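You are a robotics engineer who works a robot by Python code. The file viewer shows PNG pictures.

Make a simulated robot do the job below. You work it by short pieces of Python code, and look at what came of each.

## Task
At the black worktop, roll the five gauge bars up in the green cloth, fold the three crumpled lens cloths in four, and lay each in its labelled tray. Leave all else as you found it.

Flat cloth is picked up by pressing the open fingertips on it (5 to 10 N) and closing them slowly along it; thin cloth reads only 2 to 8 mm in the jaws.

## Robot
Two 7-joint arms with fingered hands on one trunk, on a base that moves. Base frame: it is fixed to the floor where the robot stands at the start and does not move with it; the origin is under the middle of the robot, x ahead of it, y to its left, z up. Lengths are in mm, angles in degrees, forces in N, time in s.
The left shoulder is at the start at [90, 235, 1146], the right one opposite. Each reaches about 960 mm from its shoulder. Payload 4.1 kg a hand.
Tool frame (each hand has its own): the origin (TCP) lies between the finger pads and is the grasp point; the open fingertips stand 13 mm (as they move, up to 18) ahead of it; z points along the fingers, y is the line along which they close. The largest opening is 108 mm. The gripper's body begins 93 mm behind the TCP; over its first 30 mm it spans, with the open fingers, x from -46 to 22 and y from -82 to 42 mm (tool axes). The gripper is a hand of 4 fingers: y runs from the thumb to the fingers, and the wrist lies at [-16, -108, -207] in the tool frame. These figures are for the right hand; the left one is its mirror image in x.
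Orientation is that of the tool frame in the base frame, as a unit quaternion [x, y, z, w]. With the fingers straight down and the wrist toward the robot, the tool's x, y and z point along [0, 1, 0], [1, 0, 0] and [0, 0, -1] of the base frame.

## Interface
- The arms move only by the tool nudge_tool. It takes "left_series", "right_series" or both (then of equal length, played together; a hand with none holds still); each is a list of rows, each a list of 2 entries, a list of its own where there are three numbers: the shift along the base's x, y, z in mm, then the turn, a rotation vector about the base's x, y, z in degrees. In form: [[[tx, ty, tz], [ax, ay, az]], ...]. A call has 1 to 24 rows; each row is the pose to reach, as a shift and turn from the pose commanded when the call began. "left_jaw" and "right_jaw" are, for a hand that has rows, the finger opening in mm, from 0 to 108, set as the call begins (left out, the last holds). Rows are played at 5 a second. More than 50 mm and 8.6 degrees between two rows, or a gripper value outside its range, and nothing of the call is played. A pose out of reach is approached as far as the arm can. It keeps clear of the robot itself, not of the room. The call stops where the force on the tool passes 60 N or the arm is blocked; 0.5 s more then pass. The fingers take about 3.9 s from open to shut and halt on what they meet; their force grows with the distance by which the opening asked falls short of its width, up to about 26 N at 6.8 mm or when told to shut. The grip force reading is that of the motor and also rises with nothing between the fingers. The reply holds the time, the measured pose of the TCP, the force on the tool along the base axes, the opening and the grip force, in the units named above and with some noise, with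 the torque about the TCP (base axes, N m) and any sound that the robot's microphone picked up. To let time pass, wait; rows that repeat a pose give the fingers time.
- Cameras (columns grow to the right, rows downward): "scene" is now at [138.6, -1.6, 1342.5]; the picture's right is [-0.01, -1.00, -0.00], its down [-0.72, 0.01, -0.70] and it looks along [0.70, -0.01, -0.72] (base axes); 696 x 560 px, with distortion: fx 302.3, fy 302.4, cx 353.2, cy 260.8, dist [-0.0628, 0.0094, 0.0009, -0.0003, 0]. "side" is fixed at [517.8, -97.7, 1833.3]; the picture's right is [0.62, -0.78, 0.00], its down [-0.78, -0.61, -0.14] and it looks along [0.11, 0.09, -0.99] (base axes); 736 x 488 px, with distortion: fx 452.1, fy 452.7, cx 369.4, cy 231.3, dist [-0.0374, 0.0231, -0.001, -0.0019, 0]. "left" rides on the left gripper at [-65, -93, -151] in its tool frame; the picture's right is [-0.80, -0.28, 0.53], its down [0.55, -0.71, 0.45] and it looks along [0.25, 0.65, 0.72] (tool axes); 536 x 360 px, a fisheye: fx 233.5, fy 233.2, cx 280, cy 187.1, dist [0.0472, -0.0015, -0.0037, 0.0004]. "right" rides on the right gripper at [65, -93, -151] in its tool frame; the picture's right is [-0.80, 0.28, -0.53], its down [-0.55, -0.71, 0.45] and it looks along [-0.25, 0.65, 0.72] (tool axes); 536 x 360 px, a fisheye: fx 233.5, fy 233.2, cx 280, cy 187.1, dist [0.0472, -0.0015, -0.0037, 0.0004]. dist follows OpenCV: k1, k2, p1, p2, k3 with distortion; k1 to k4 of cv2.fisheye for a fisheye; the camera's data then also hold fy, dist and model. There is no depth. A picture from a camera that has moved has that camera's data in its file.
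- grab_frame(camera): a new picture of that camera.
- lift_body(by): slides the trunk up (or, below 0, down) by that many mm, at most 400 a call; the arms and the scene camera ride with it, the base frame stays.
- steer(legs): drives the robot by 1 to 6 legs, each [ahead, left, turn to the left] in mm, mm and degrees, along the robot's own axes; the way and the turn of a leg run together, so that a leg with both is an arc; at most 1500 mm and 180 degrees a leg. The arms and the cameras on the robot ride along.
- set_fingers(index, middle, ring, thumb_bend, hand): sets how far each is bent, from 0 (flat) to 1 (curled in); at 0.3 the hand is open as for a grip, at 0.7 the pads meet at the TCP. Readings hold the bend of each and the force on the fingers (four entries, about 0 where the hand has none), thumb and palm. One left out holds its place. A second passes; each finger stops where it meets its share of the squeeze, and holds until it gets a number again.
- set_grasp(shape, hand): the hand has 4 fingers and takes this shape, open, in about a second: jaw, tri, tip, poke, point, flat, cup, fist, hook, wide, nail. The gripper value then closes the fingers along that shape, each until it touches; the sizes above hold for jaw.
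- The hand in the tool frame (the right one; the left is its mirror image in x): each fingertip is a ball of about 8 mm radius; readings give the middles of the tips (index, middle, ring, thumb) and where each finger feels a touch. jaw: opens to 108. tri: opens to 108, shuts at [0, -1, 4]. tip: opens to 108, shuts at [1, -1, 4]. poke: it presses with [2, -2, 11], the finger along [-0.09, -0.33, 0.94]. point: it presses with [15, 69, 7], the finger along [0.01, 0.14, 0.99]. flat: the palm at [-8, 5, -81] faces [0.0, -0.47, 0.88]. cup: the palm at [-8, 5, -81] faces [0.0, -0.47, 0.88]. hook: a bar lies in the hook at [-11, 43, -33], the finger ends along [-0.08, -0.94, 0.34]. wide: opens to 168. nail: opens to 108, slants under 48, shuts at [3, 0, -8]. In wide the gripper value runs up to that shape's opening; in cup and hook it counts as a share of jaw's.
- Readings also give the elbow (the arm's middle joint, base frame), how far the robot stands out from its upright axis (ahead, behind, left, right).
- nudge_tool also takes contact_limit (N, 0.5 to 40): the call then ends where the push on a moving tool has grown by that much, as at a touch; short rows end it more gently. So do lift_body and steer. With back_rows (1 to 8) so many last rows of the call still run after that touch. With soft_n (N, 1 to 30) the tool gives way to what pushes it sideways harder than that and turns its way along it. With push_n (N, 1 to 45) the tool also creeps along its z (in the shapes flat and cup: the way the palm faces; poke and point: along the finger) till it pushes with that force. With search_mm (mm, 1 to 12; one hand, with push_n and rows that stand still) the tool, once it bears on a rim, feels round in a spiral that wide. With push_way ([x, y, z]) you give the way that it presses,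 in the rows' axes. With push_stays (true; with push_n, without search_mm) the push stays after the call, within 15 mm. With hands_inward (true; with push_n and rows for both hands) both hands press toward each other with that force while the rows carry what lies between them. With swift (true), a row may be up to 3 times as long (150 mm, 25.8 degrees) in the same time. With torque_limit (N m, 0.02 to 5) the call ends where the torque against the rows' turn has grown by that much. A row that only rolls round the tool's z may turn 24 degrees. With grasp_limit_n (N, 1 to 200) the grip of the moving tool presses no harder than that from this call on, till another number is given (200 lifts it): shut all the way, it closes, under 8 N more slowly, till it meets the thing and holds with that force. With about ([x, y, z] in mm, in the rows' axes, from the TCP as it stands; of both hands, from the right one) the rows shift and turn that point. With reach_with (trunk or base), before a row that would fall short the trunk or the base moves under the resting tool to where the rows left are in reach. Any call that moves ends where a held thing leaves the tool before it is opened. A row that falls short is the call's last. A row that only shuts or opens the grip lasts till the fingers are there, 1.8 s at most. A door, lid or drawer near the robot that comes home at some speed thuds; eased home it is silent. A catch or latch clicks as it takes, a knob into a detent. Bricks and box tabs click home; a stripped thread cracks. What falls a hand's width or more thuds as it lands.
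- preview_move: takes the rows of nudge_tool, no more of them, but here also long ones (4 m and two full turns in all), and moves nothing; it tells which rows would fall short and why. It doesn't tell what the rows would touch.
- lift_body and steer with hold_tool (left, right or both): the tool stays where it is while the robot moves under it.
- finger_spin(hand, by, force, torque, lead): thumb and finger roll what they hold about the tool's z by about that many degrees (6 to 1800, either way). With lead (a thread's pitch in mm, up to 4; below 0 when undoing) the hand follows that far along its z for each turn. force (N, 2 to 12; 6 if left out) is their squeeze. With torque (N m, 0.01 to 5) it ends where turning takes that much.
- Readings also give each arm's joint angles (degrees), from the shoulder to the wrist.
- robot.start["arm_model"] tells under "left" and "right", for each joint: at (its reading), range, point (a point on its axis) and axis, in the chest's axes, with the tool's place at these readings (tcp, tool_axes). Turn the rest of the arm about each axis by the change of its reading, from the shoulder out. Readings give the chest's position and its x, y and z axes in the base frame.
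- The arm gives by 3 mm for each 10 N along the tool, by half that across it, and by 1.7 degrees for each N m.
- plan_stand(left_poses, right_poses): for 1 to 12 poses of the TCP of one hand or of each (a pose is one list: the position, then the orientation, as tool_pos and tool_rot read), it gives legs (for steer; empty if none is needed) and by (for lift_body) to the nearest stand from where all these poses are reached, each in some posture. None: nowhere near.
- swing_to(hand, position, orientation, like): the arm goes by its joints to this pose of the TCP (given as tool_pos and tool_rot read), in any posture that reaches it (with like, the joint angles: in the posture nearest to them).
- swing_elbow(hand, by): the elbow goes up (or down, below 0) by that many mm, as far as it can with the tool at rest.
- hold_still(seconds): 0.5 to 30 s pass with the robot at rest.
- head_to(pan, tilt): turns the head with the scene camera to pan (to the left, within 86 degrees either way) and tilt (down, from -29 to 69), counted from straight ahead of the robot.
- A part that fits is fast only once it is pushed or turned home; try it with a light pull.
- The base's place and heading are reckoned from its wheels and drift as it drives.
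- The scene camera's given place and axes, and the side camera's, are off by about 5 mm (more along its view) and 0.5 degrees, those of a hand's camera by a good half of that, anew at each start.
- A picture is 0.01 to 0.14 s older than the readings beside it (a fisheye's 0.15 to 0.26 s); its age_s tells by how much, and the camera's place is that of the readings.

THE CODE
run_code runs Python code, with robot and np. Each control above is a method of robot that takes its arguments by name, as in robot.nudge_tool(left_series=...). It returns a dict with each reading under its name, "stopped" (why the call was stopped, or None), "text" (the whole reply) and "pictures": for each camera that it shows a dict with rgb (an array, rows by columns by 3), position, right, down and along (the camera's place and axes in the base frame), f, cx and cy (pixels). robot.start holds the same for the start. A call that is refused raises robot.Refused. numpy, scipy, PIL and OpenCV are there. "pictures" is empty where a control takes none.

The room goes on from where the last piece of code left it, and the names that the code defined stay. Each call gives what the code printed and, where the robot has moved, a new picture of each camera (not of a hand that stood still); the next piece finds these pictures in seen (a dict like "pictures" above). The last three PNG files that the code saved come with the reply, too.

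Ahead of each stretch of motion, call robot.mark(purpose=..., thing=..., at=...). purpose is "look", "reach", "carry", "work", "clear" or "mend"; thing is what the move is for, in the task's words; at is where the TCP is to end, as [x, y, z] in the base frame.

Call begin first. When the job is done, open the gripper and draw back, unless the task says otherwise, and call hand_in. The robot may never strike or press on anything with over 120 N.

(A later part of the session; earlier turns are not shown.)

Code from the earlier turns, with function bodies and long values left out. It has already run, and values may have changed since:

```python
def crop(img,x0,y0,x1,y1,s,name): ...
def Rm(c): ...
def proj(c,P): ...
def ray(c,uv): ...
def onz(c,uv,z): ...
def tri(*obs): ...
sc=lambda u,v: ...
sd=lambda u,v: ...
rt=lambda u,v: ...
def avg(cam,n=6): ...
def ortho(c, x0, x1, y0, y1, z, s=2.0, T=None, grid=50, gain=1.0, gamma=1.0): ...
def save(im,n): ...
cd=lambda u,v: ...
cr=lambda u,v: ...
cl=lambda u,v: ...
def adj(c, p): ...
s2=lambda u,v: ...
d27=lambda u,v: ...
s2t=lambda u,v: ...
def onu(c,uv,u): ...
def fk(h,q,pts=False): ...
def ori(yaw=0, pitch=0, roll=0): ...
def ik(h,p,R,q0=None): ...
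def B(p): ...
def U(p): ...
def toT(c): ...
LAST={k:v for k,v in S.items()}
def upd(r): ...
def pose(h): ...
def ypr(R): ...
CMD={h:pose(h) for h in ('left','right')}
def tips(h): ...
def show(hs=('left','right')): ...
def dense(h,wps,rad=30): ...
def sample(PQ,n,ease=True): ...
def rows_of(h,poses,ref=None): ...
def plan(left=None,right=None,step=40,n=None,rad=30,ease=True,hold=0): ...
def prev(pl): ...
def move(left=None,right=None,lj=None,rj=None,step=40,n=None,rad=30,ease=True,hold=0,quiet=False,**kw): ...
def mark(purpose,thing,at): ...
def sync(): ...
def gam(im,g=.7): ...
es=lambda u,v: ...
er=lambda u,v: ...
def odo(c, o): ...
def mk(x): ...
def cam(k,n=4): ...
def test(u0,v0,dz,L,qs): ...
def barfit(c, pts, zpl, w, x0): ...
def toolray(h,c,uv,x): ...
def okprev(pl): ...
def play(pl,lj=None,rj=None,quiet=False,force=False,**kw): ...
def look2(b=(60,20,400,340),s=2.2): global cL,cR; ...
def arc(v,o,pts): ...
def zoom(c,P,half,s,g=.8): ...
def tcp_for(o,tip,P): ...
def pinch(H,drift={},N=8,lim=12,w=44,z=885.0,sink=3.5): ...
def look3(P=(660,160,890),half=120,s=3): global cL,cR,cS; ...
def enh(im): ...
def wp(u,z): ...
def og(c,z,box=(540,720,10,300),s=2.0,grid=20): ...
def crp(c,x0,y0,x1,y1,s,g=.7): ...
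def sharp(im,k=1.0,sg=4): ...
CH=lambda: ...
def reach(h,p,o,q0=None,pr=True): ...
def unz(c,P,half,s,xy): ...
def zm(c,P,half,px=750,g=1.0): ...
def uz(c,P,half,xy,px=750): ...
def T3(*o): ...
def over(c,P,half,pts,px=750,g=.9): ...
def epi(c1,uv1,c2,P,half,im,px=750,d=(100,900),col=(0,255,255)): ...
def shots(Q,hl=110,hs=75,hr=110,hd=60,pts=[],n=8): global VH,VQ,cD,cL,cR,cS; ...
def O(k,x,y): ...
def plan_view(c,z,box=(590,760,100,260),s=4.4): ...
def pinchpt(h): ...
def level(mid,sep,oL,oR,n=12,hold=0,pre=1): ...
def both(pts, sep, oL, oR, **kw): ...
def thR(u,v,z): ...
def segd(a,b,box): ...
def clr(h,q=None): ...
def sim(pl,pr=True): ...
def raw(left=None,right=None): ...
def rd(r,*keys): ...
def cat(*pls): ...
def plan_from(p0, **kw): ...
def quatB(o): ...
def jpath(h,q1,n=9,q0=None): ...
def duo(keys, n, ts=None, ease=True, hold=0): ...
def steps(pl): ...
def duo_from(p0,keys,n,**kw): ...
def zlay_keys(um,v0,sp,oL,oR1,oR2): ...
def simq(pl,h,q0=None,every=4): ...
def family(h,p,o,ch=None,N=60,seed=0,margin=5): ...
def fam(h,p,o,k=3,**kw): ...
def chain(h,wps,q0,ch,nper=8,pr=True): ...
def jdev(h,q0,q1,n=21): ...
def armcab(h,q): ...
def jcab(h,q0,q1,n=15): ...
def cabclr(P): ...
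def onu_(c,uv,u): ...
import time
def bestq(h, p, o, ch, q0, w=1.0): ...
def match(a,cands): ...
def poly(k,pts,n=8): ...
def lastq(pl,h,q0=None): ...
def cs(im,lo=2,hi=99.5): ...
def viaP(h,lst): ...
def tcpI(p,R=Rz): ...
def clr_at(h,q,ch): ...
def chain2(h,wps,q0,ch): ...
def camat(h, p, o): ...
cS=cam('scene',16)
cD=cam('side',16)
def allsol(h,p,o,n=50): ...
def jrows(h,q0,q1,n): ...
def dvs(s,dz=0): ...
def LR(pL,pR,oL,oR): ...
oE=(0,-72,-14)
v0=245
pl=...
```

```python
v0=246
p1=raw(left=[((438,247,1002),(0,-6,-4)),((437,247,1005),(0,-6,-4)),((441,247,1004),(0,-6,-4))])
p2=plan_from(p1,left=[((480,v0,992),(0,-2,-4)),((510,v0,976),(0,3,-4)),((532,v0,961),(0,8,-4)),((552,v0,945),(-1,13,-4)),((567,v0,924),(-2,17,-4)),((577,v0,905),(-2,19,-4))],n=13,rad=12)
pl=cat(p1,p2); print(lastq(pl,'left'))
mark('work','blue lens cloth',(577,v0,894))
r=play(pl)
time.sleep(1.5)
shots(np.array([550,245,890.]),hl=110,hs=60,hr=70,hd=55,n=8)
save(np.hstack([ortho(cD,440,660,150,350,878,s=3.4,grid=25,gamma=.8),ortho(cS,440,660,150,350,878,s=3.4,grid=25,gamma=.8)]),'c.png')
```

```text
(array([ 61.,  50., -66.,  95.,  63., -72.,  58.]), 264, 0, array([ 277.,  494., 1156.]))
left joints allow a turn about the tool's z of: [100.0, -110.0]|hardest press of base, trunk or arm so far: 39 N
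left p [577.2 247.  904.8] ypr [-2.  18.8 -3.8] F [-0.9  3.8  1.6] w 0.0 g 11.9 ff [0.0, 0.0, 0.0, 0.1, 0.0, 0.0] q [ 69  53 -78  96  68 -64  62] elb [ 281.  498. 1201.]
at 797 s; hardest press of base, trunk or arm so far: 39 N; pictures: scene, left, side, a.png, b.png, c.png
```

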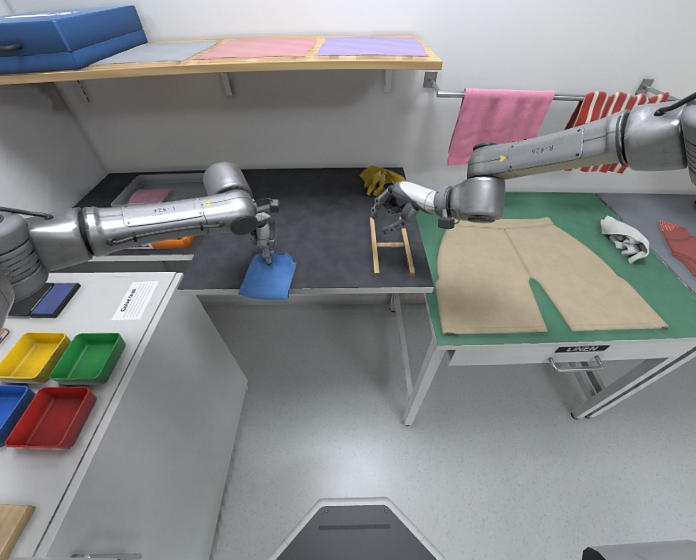

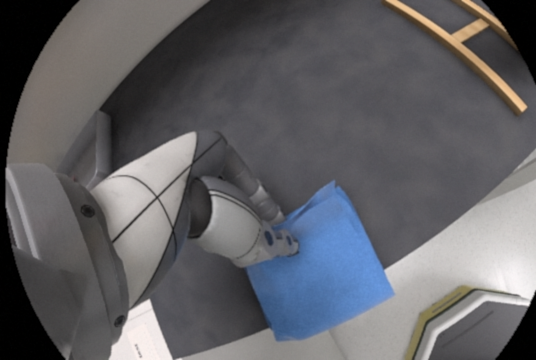

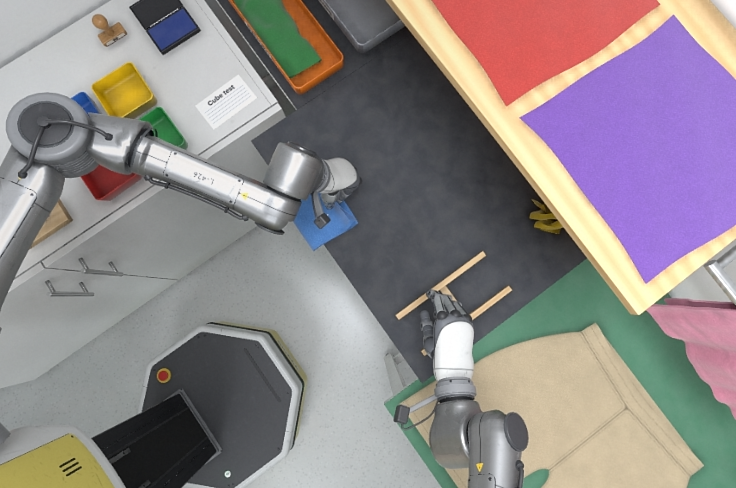

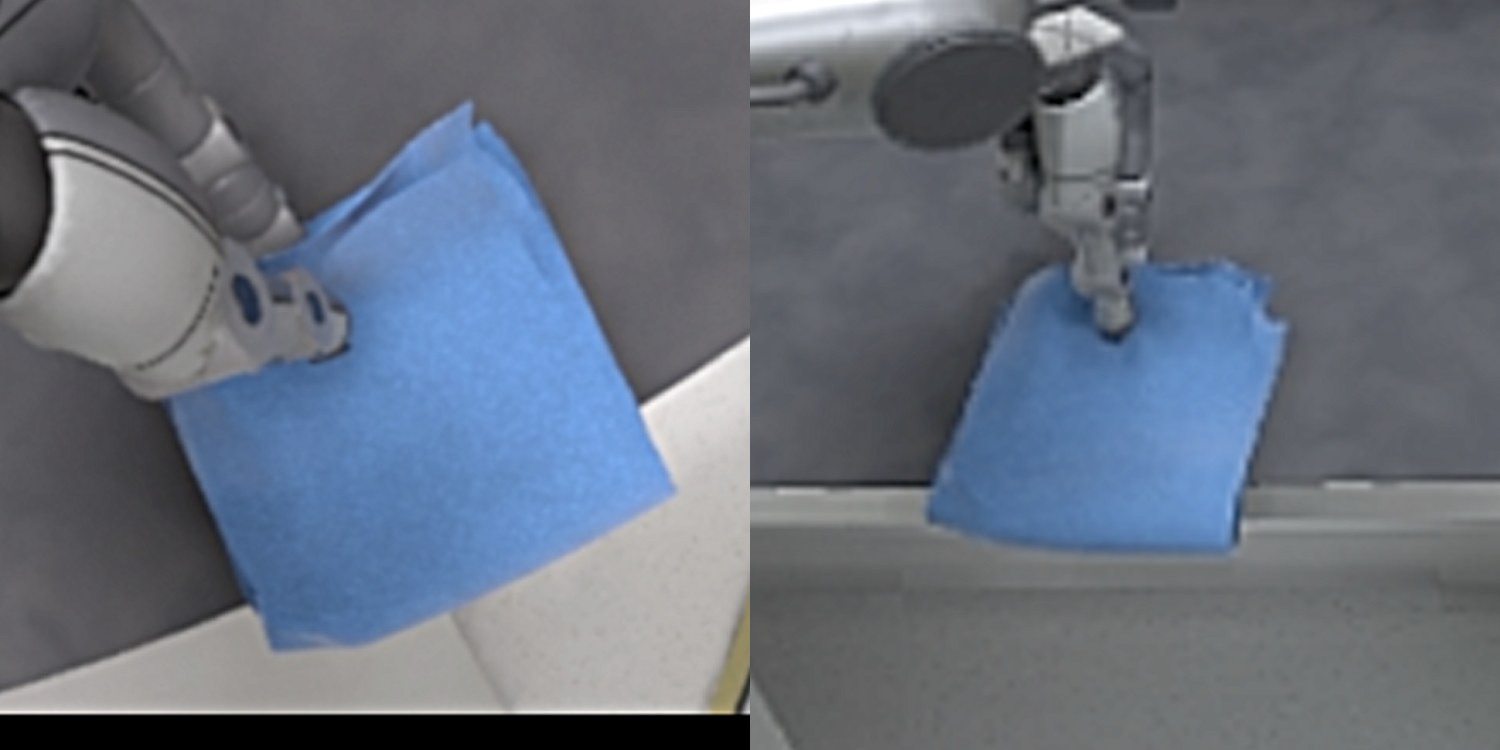

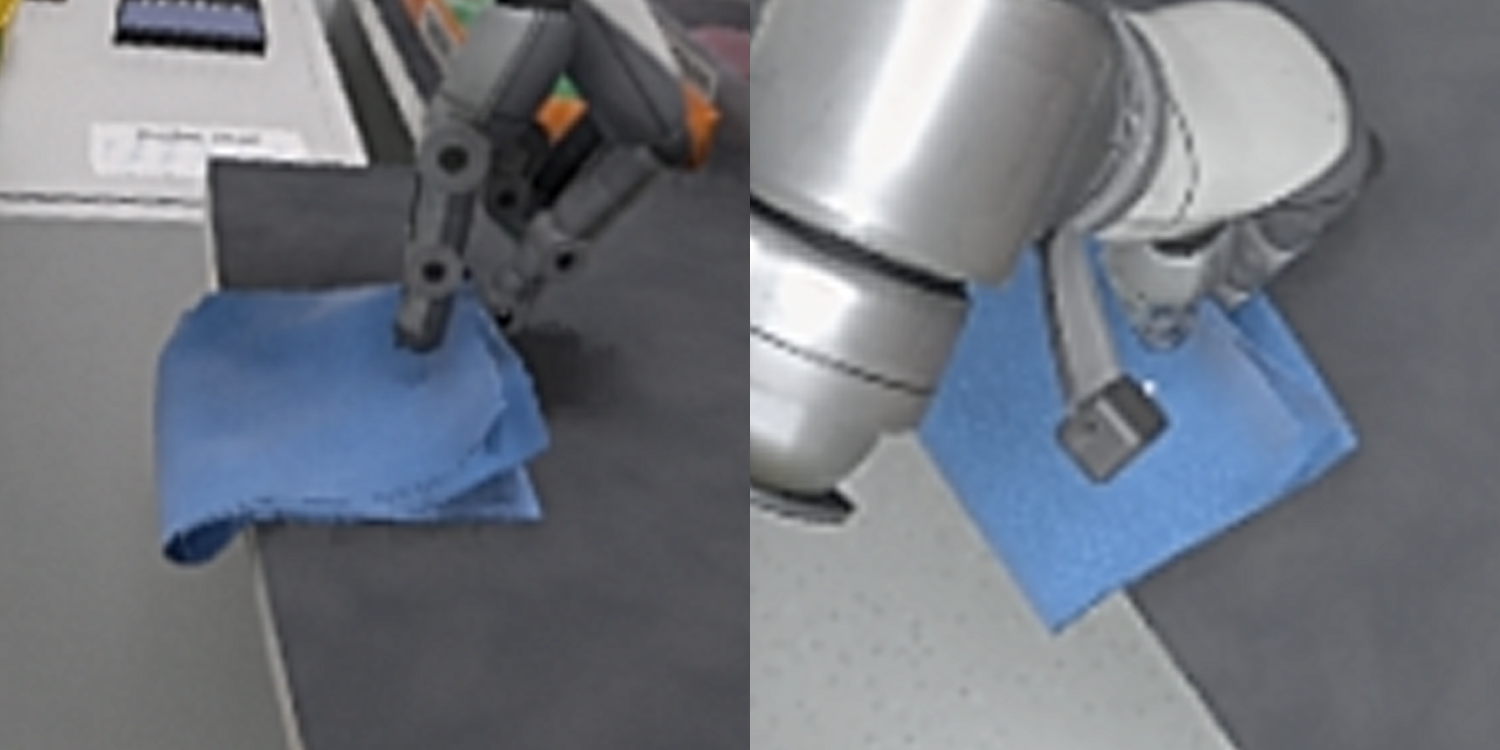

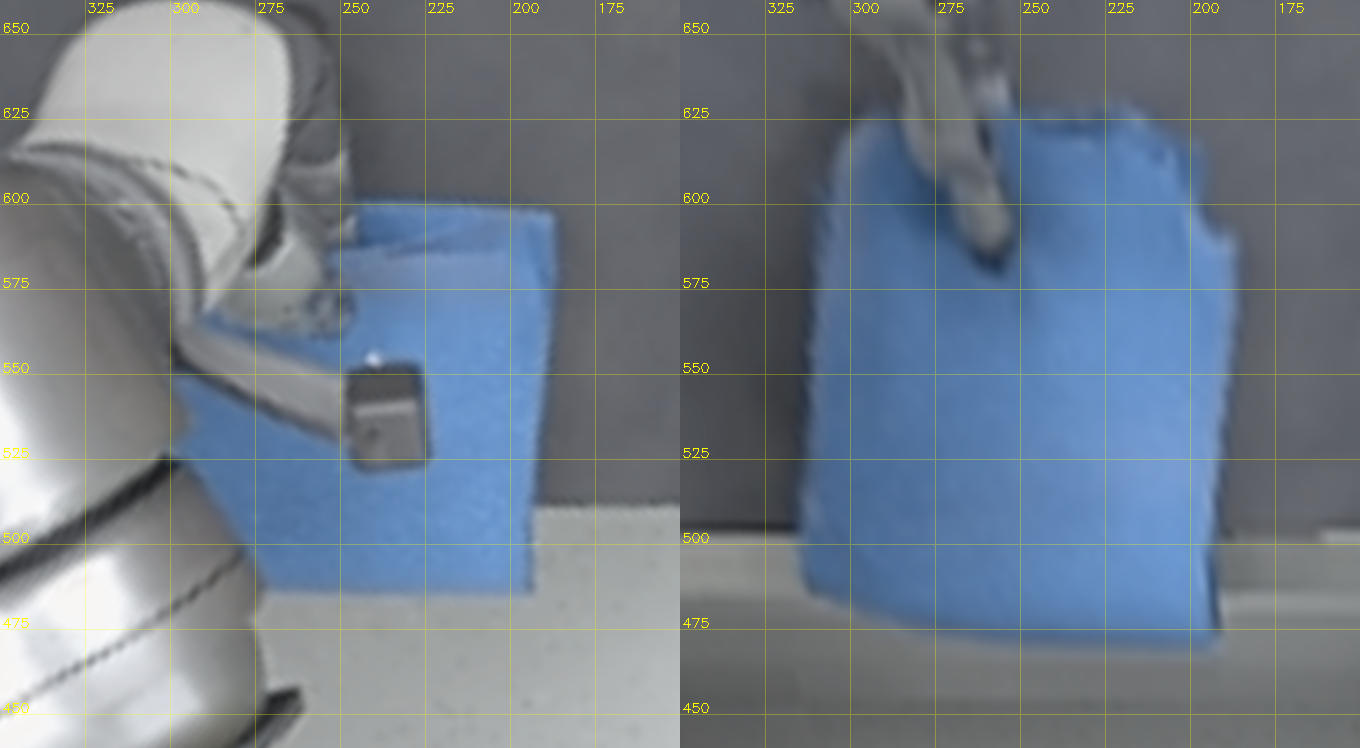

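```python
v0=245.5
r=play(raw(left=[((577,v0,899),(-2,19.5,-4)),((577,v0,894),(-2,20,-4)),((577,v0,893),(-2,20,-4))]),quiet=True)
mark('clear','blue lens cloth',(560,v0,948))
pl=plan(left=[((592,v0,905),(-1,-5,-4)),((590,v0,927),(0,-15,-5))],n=10,rad=8,ease=False)
for p,R in pl['left']: print(p.round(),end=' ')
r=play(pl,lj=40)
time.sleep(1)
shots(np.array([550,245,890.]),hl=110,hs=60,hr=70,hd=55,n=8)
```

```text
[579. 246. 895.] [581. 246. 896.] [583. 246. 898.] [585. 246. 900.] [588. 246. 901.] [590. 246. 903.] [592. 246. 905.] [591. 246. 912.] [591. 246. 919.] [590. 246. 927.] left joints allow a turn about the tool's z of: [360.0, -110.0]|hardest press of base, trunk or arm so far: 39 N
left p [590.1 246.8 926.8] ypr [  0.1 -15.3  -5.2] F [-1.7 -0.4  0.2] w 39.8 g 0.0 ff [0.0, 0.0, 0.1, 0.0, 0.1, 0.1] q [ 54  58 -74 110  14 -57  89] elb [ 221.  548. 1142.]
at 800 s; hardest press of base, trunk or arm so far: 39 N; pictures: scene, left, side, a.png, b.png
```

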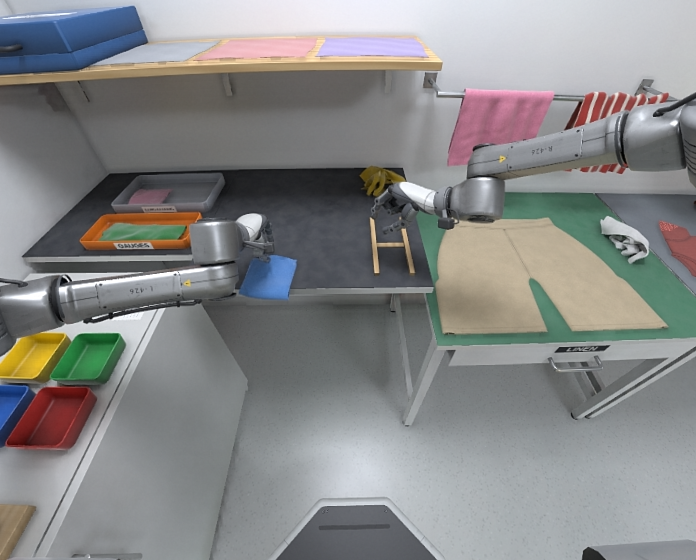

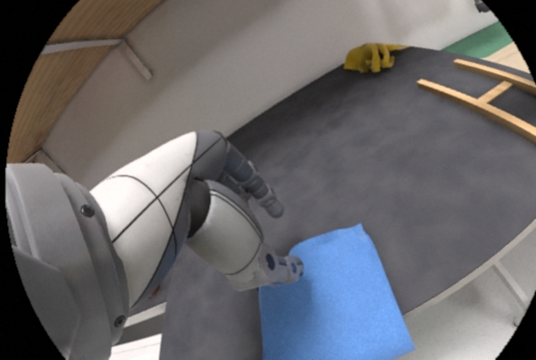

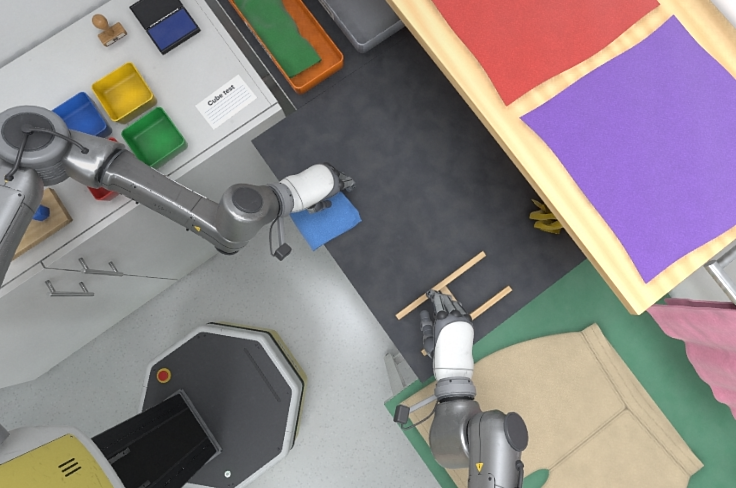

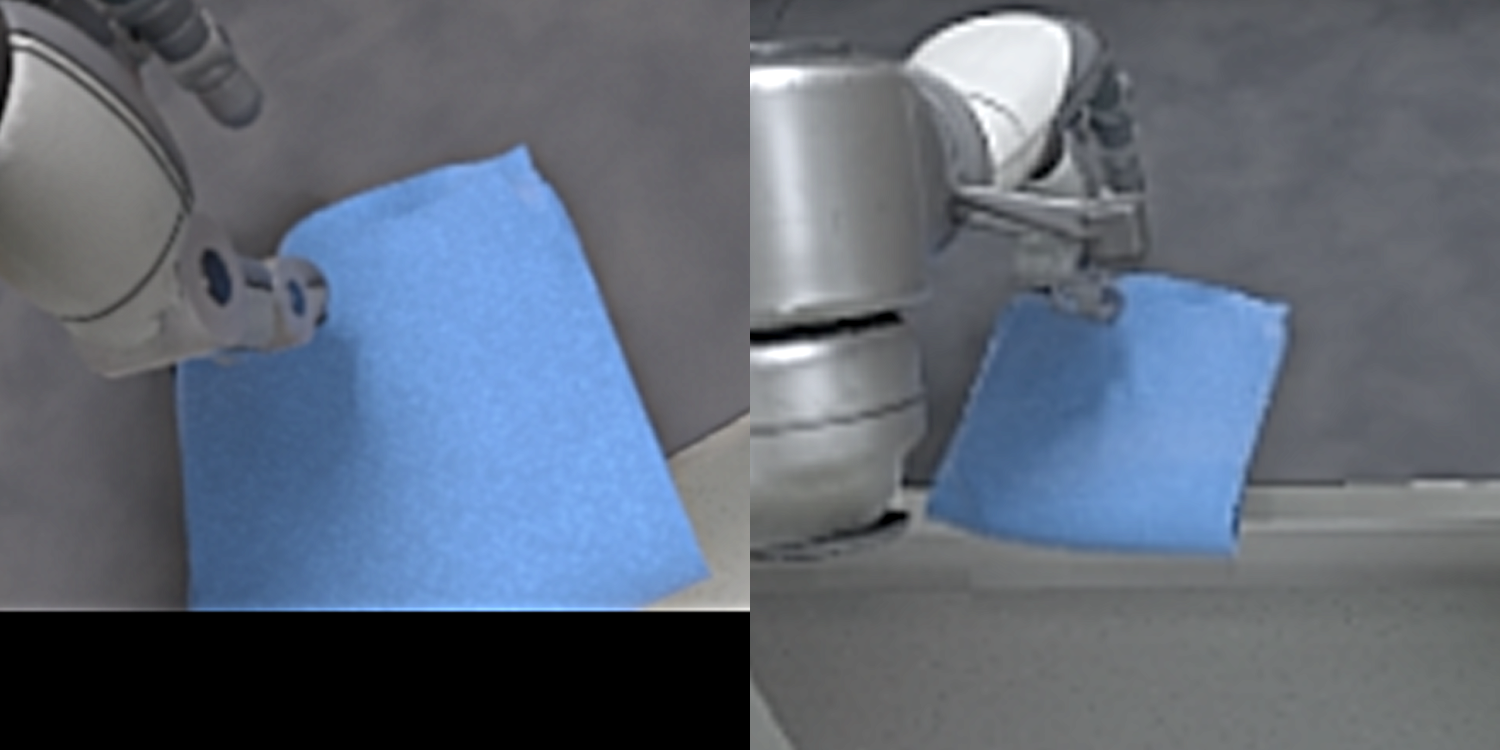

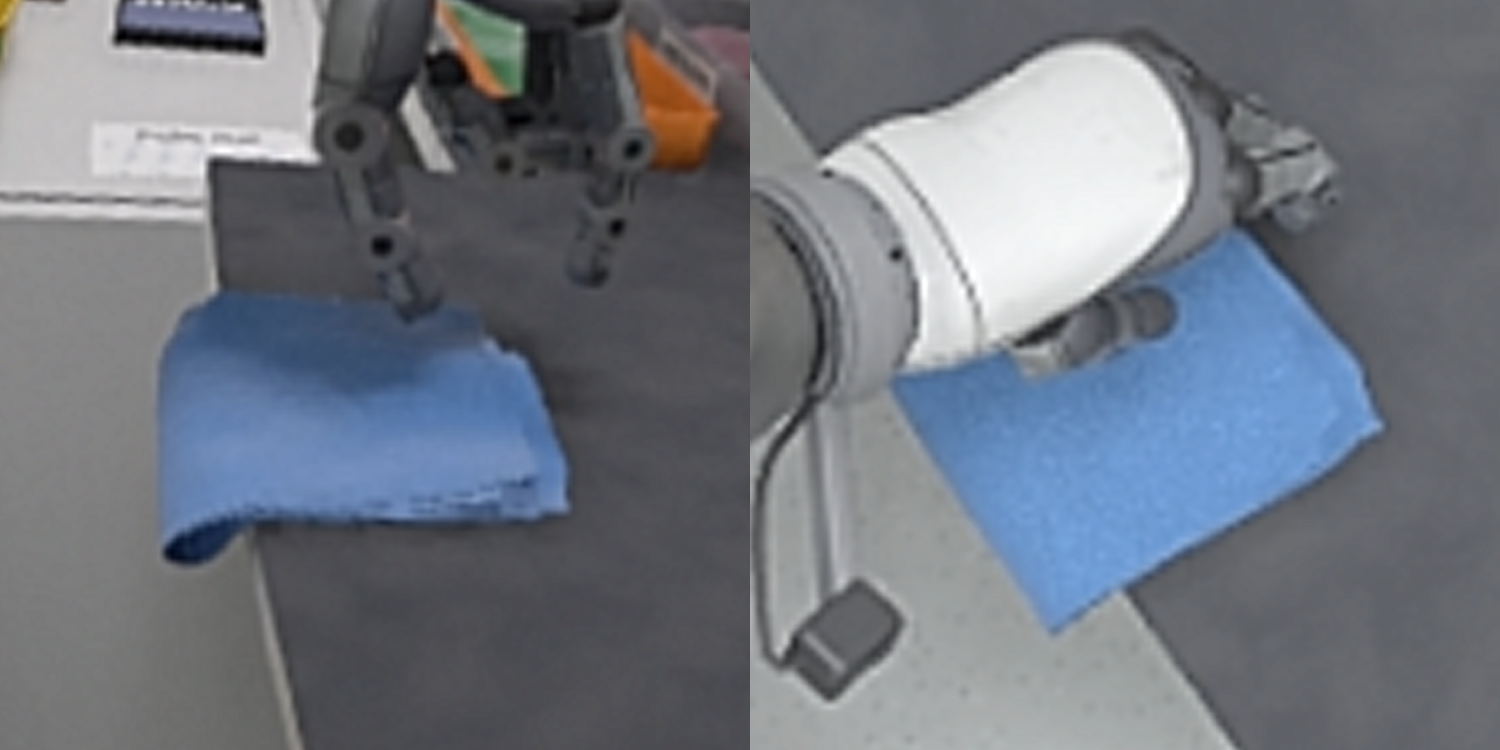

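```python
v0=250
pl=plan(left=[((560,247,948),(0,-26,-7)),((500,245,945),(0,-45,-10)),((460,246,908),(0,-63,-13)),((458,v0,878),oE)],n=14,rad=20)
print(lastq(pl,'left'))
mark('reach','blue lens cloth',(499,v0,878))
r=play(pl,lj=44)
print(tips('left'),armcab('left',np.array(LAST['left_joint angles'])))
time.sleep(1)
shots(np.array([520,250,880.]),hl=90,hs=50,hr=60,hd=50,n=8)
save(np.hstack([ortho(cD,440,660,150,350,880,s=3.4,grid=25,gamma=.8),ortho(cS,440,660,150,350,880,s=3.4,grid=25,gamma=.8)]),'c.png')
```

```text
(array([ 20.,  53., -70.,  94., -93., -67., 148.]), 104, 0, array([  87.,  558., 1005.]))
left joints allow a turn about the tool's z of: [290.0, -180.0]|hardest press of base, trunk or arm so far: 39 N
left p [457.7 250.7 877.8] ypr [  0.1 -72.1 -14.1] F [-1.9  1.1  3.7] w 43.7 g 0.1 ff [0.0, 0.1, 0.0, 0.0, 0.1, 0.1] q [ 18  52 -66  94 -95 -64 148] elb [ 73. 558. 998.]
[[470.3 249.5 903.8]
 [412.4 271.2 888.7]
 [405.7 291.6 885.4]
 [451.1 251.3 848.4]] 98.33816494407964
at 803 s; hardest press of base, trunk or arm so far: 39 N; pictures: scene, left, side, a.png, b.png, c.png
```

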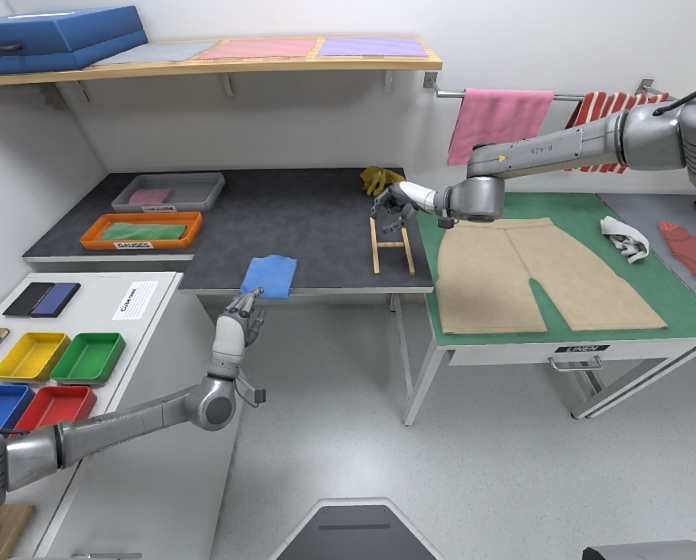

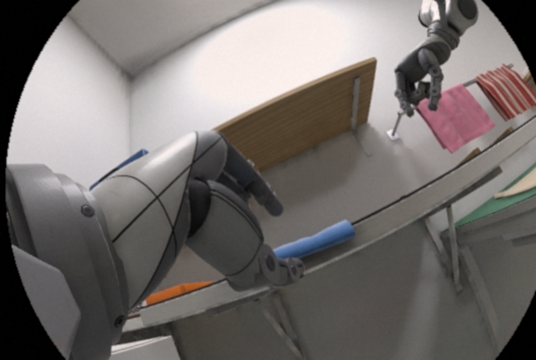

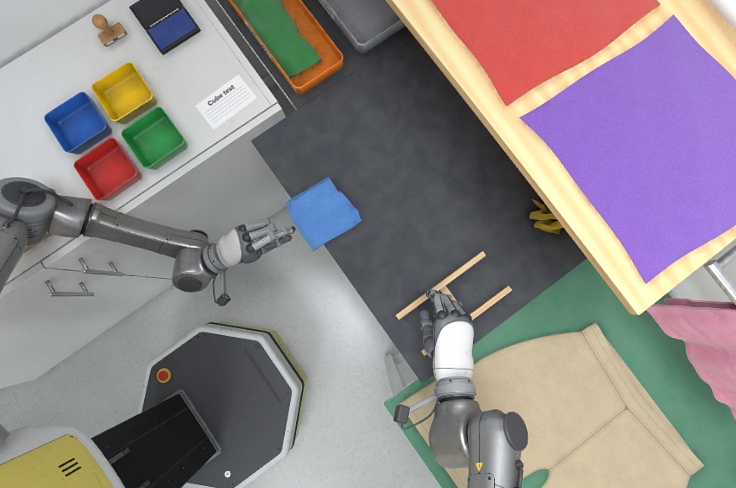

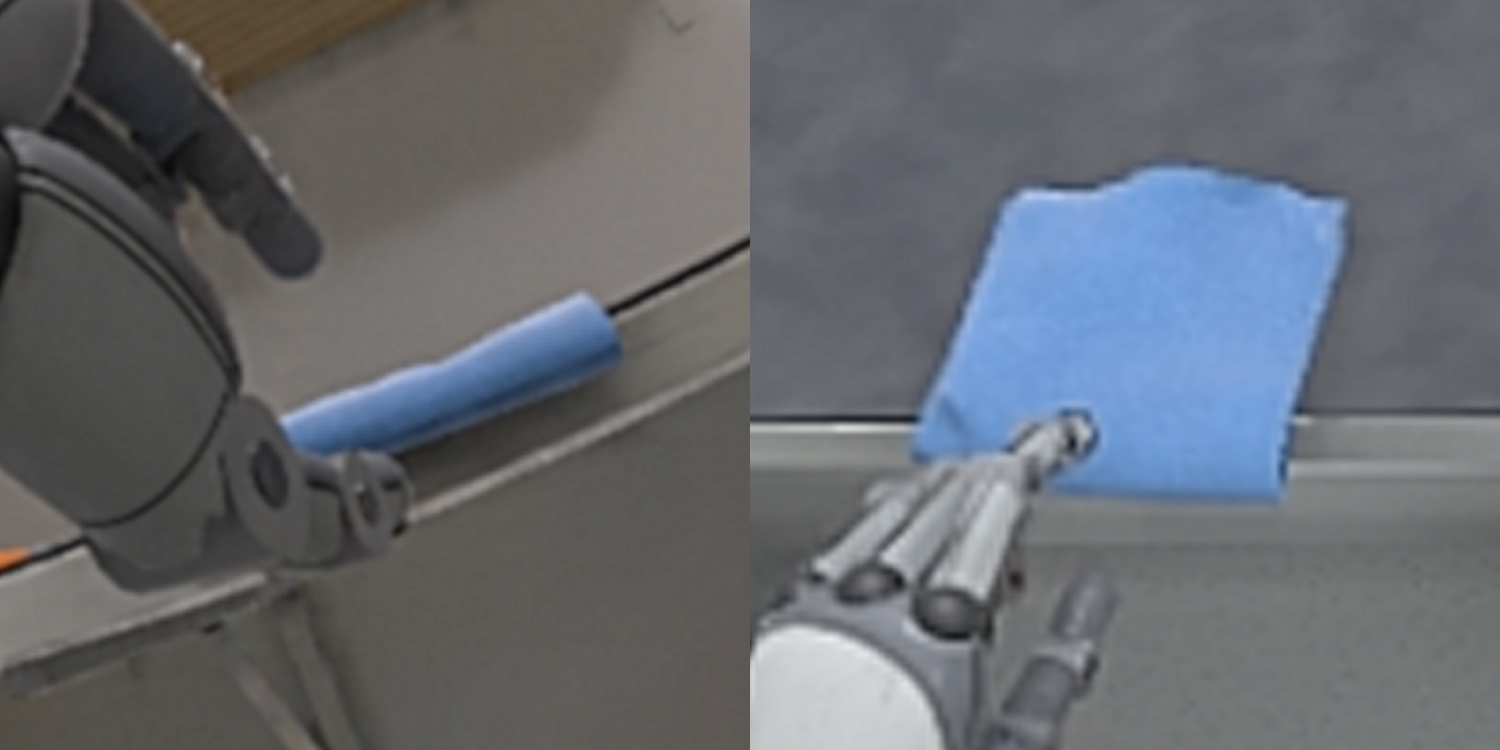

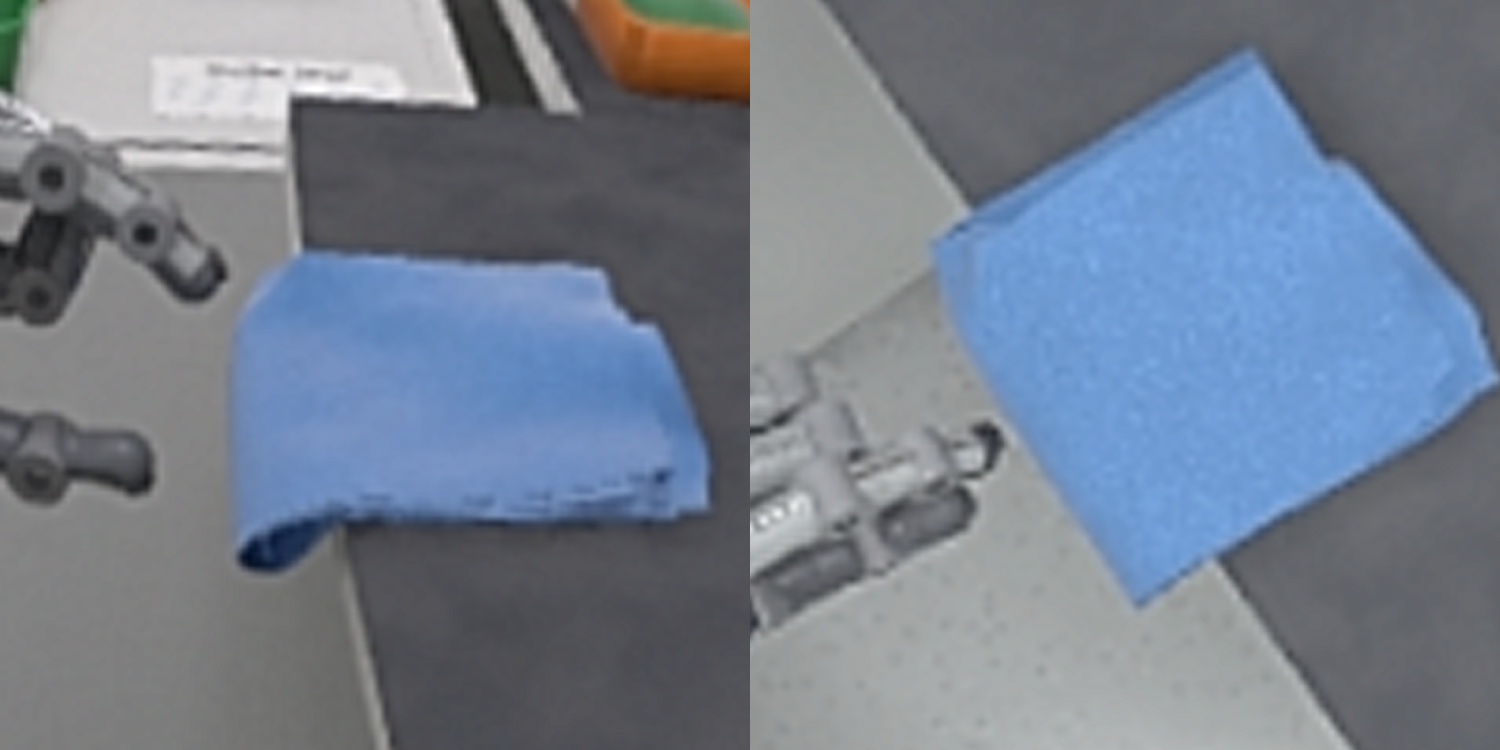

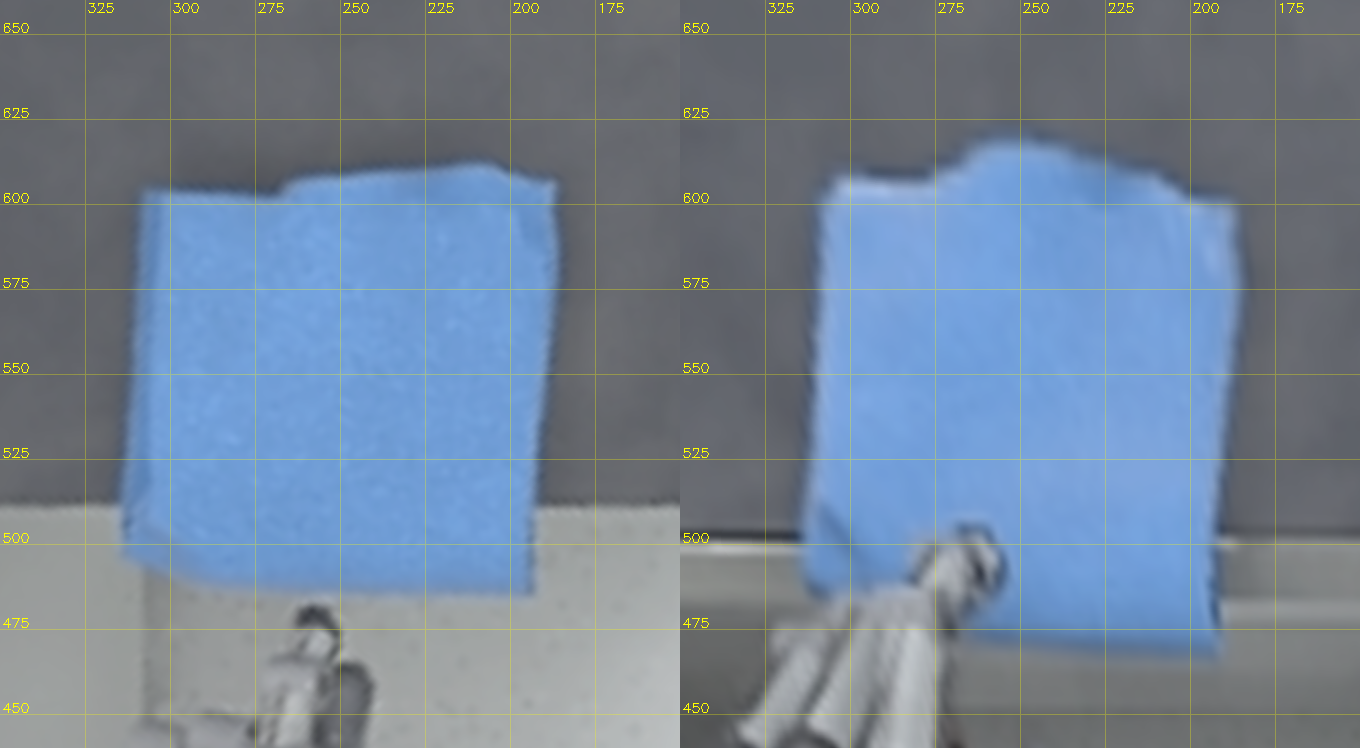

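```python
v0=251
r=play(plan(left=[((499,v0,877),oE)],n=4),quiet=True)
mark('work','blue lens cloth',(502,v0,894))
pl=raw(left=[((u,v0,z),oE) for u,z in [(499,878),(498,880),(497,883),(497,886),(497,888),(497,890),(499,892),(501,893)]+[(502,894)]*4])
r=play(pl,lj=0,grasp_limit_n=12)
print(tips('left'))
shots(np.array([520,250,885.]),hl=90,hs=50,hr=60,hd=50,n=8)
```

```text
left joints allow a turn about the tool's z of: [300.0, -180.0]|hardest press of base, trunk or arm so far: 39 N
left p [501.9 251.9 893.2] ypr [  0.1 -71.9 -14.1] F [ 0.2  0.2 -0.1] w 0.0 g 11.4 ff [0.1, 0.1, 0.0, 0.0, 0.0, 0.0] q [ 23  52 -66  91 -92 -61 150] elb [  99.  552. 1006.]
[[507.4 248.8 897.1]
 [451.  274.2 905.5]
 [446.6 294.1 904. ]
 [501.5 250.3 881.7]]
at 807 s; hardest press of base, trunk or arm so far: 39 N; pictures: scene, left, side, a.png, b.png
```

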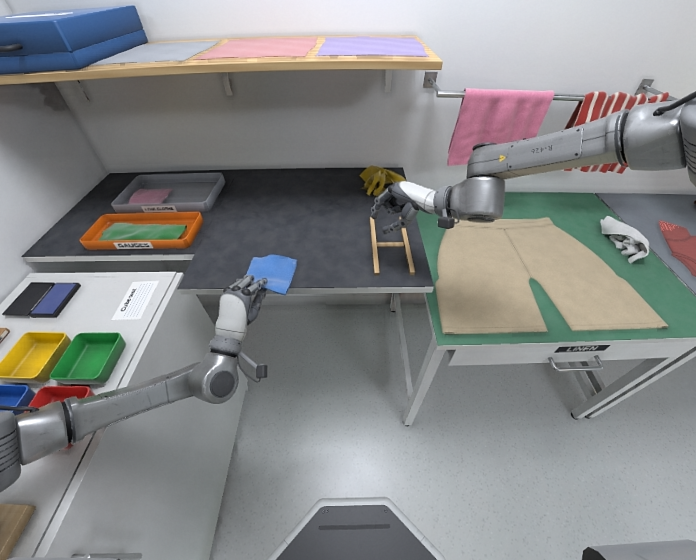

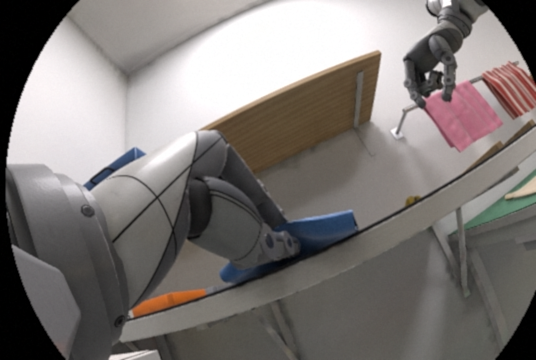

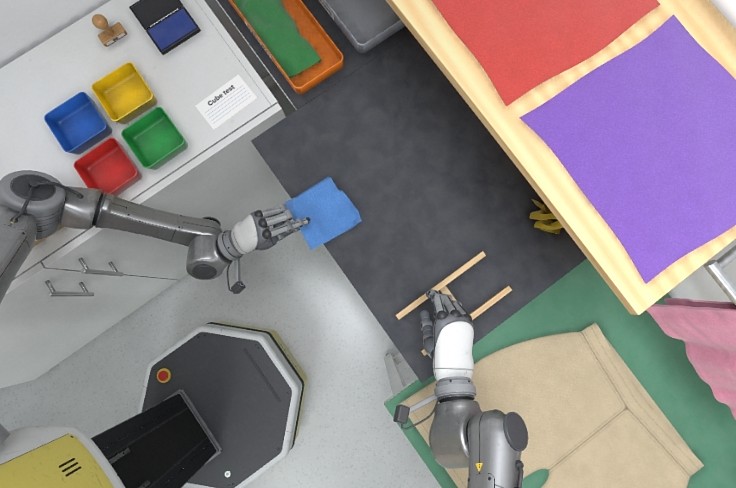

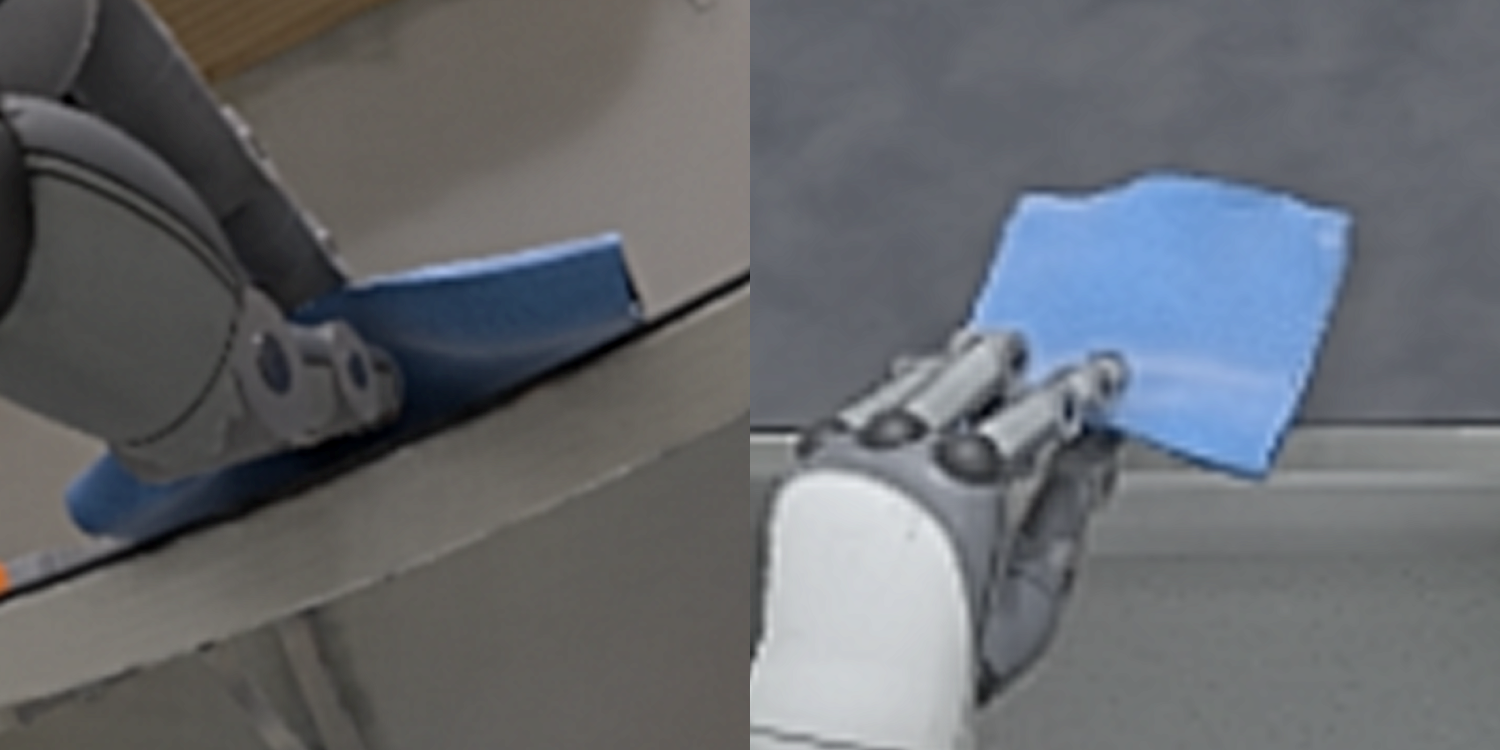

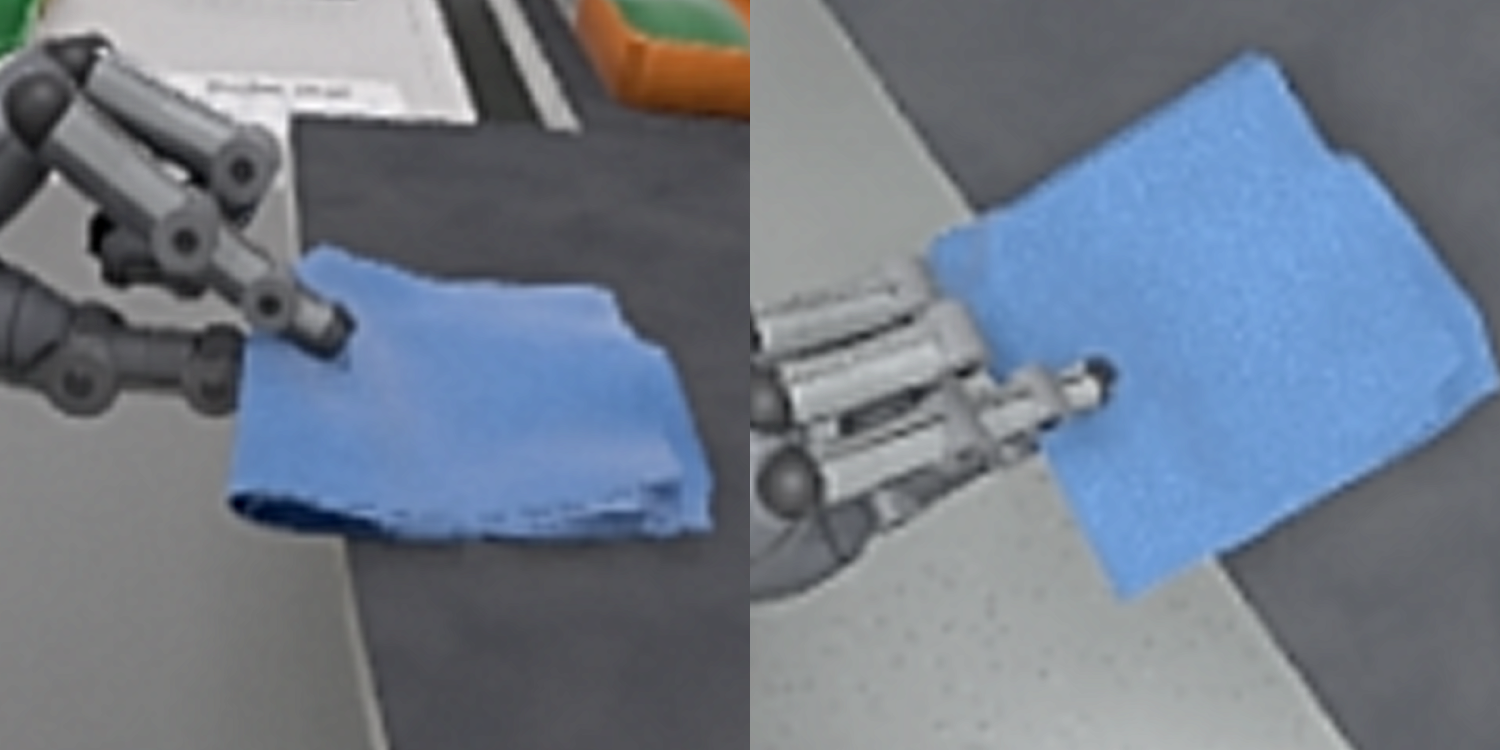

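```python
pl=plan(left=[((509,252,912),(0,-54,-11)),((524,255,945),(1,-26,-7)),((540,262,990),(2,-12,-4)),((540,275,1022),(3,-14,-4))],right=[((480,-30,1010),(25,-25,20))],n=14,rad=15)
sim(pl); print(lastq(pl,'left'))
qL=lastq(pl,'left')[0]; ch=CH()+[272,131,0]
print(clr_at('left',qL,ch))
mark('carry','blue lens cloth',(878,578,893))
r=play(pl)
time.sleep(2)
print(clr_at('left',np.array(LAST['left_joint angles']),ch),clr_at('right',np.array(LAST['right_joint angles']),ch))
shots(np.array([540,275,965.]),hl=110,hs=60,hr=70,hd=60,n=8)
```

```text
left min shelf clearance of arm axis 343 ik err 0 end q [ 59  70 -71 126  26 -67  90] elbow [ 200.  584. 1212.] lowest elbow 1007
right min shelf clearance of arm axis 300 ik err 0 end q [  61   64  -64  117 -139   30 -113] elbow [ 226. -484. 1204.] lowest elbow 1204
(array([ 59.,  70., -71., 126.,  26., -67.,  90.]), 108, 0, array([ 200.,  584., 1212.]))
138
left joints allow a turn about the tool's z of: [60.0, -90.0]|right joints allow a turn about the tool's z of: [360.0, -130.0]|hardest press of base, trunk or arm so far: 39 N
left p [ 541.3  275.7 1021.5] ypr [  2.9 -13.8  -4.1] F [-2.7  2.8  0.6] w 0.0 g 12.0 ff [0.0, 0.0, 0.0, 0.1, 0.0, 0.0] q [ 57  69 -68 126  26 -68  88] elb [ 195.  584. 1201.]
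right p [ 481.5  -29.4 1010.1] ypr [ 25.  -25.1  20. ] F [ 1.3  1.  -0.3] w 26.2 g 0.0 ff [0.0, 0.0, 0.0, 0.0, 0.0, 0.0] q [  56   64  -58  117 -137   32 -118] elb [ 221. -487. 1184.]
136 199
at 811 s; hardest press of base, trunk or arm so far: 39 N; pictures: scene, right, left, side, a.png, b.png
```

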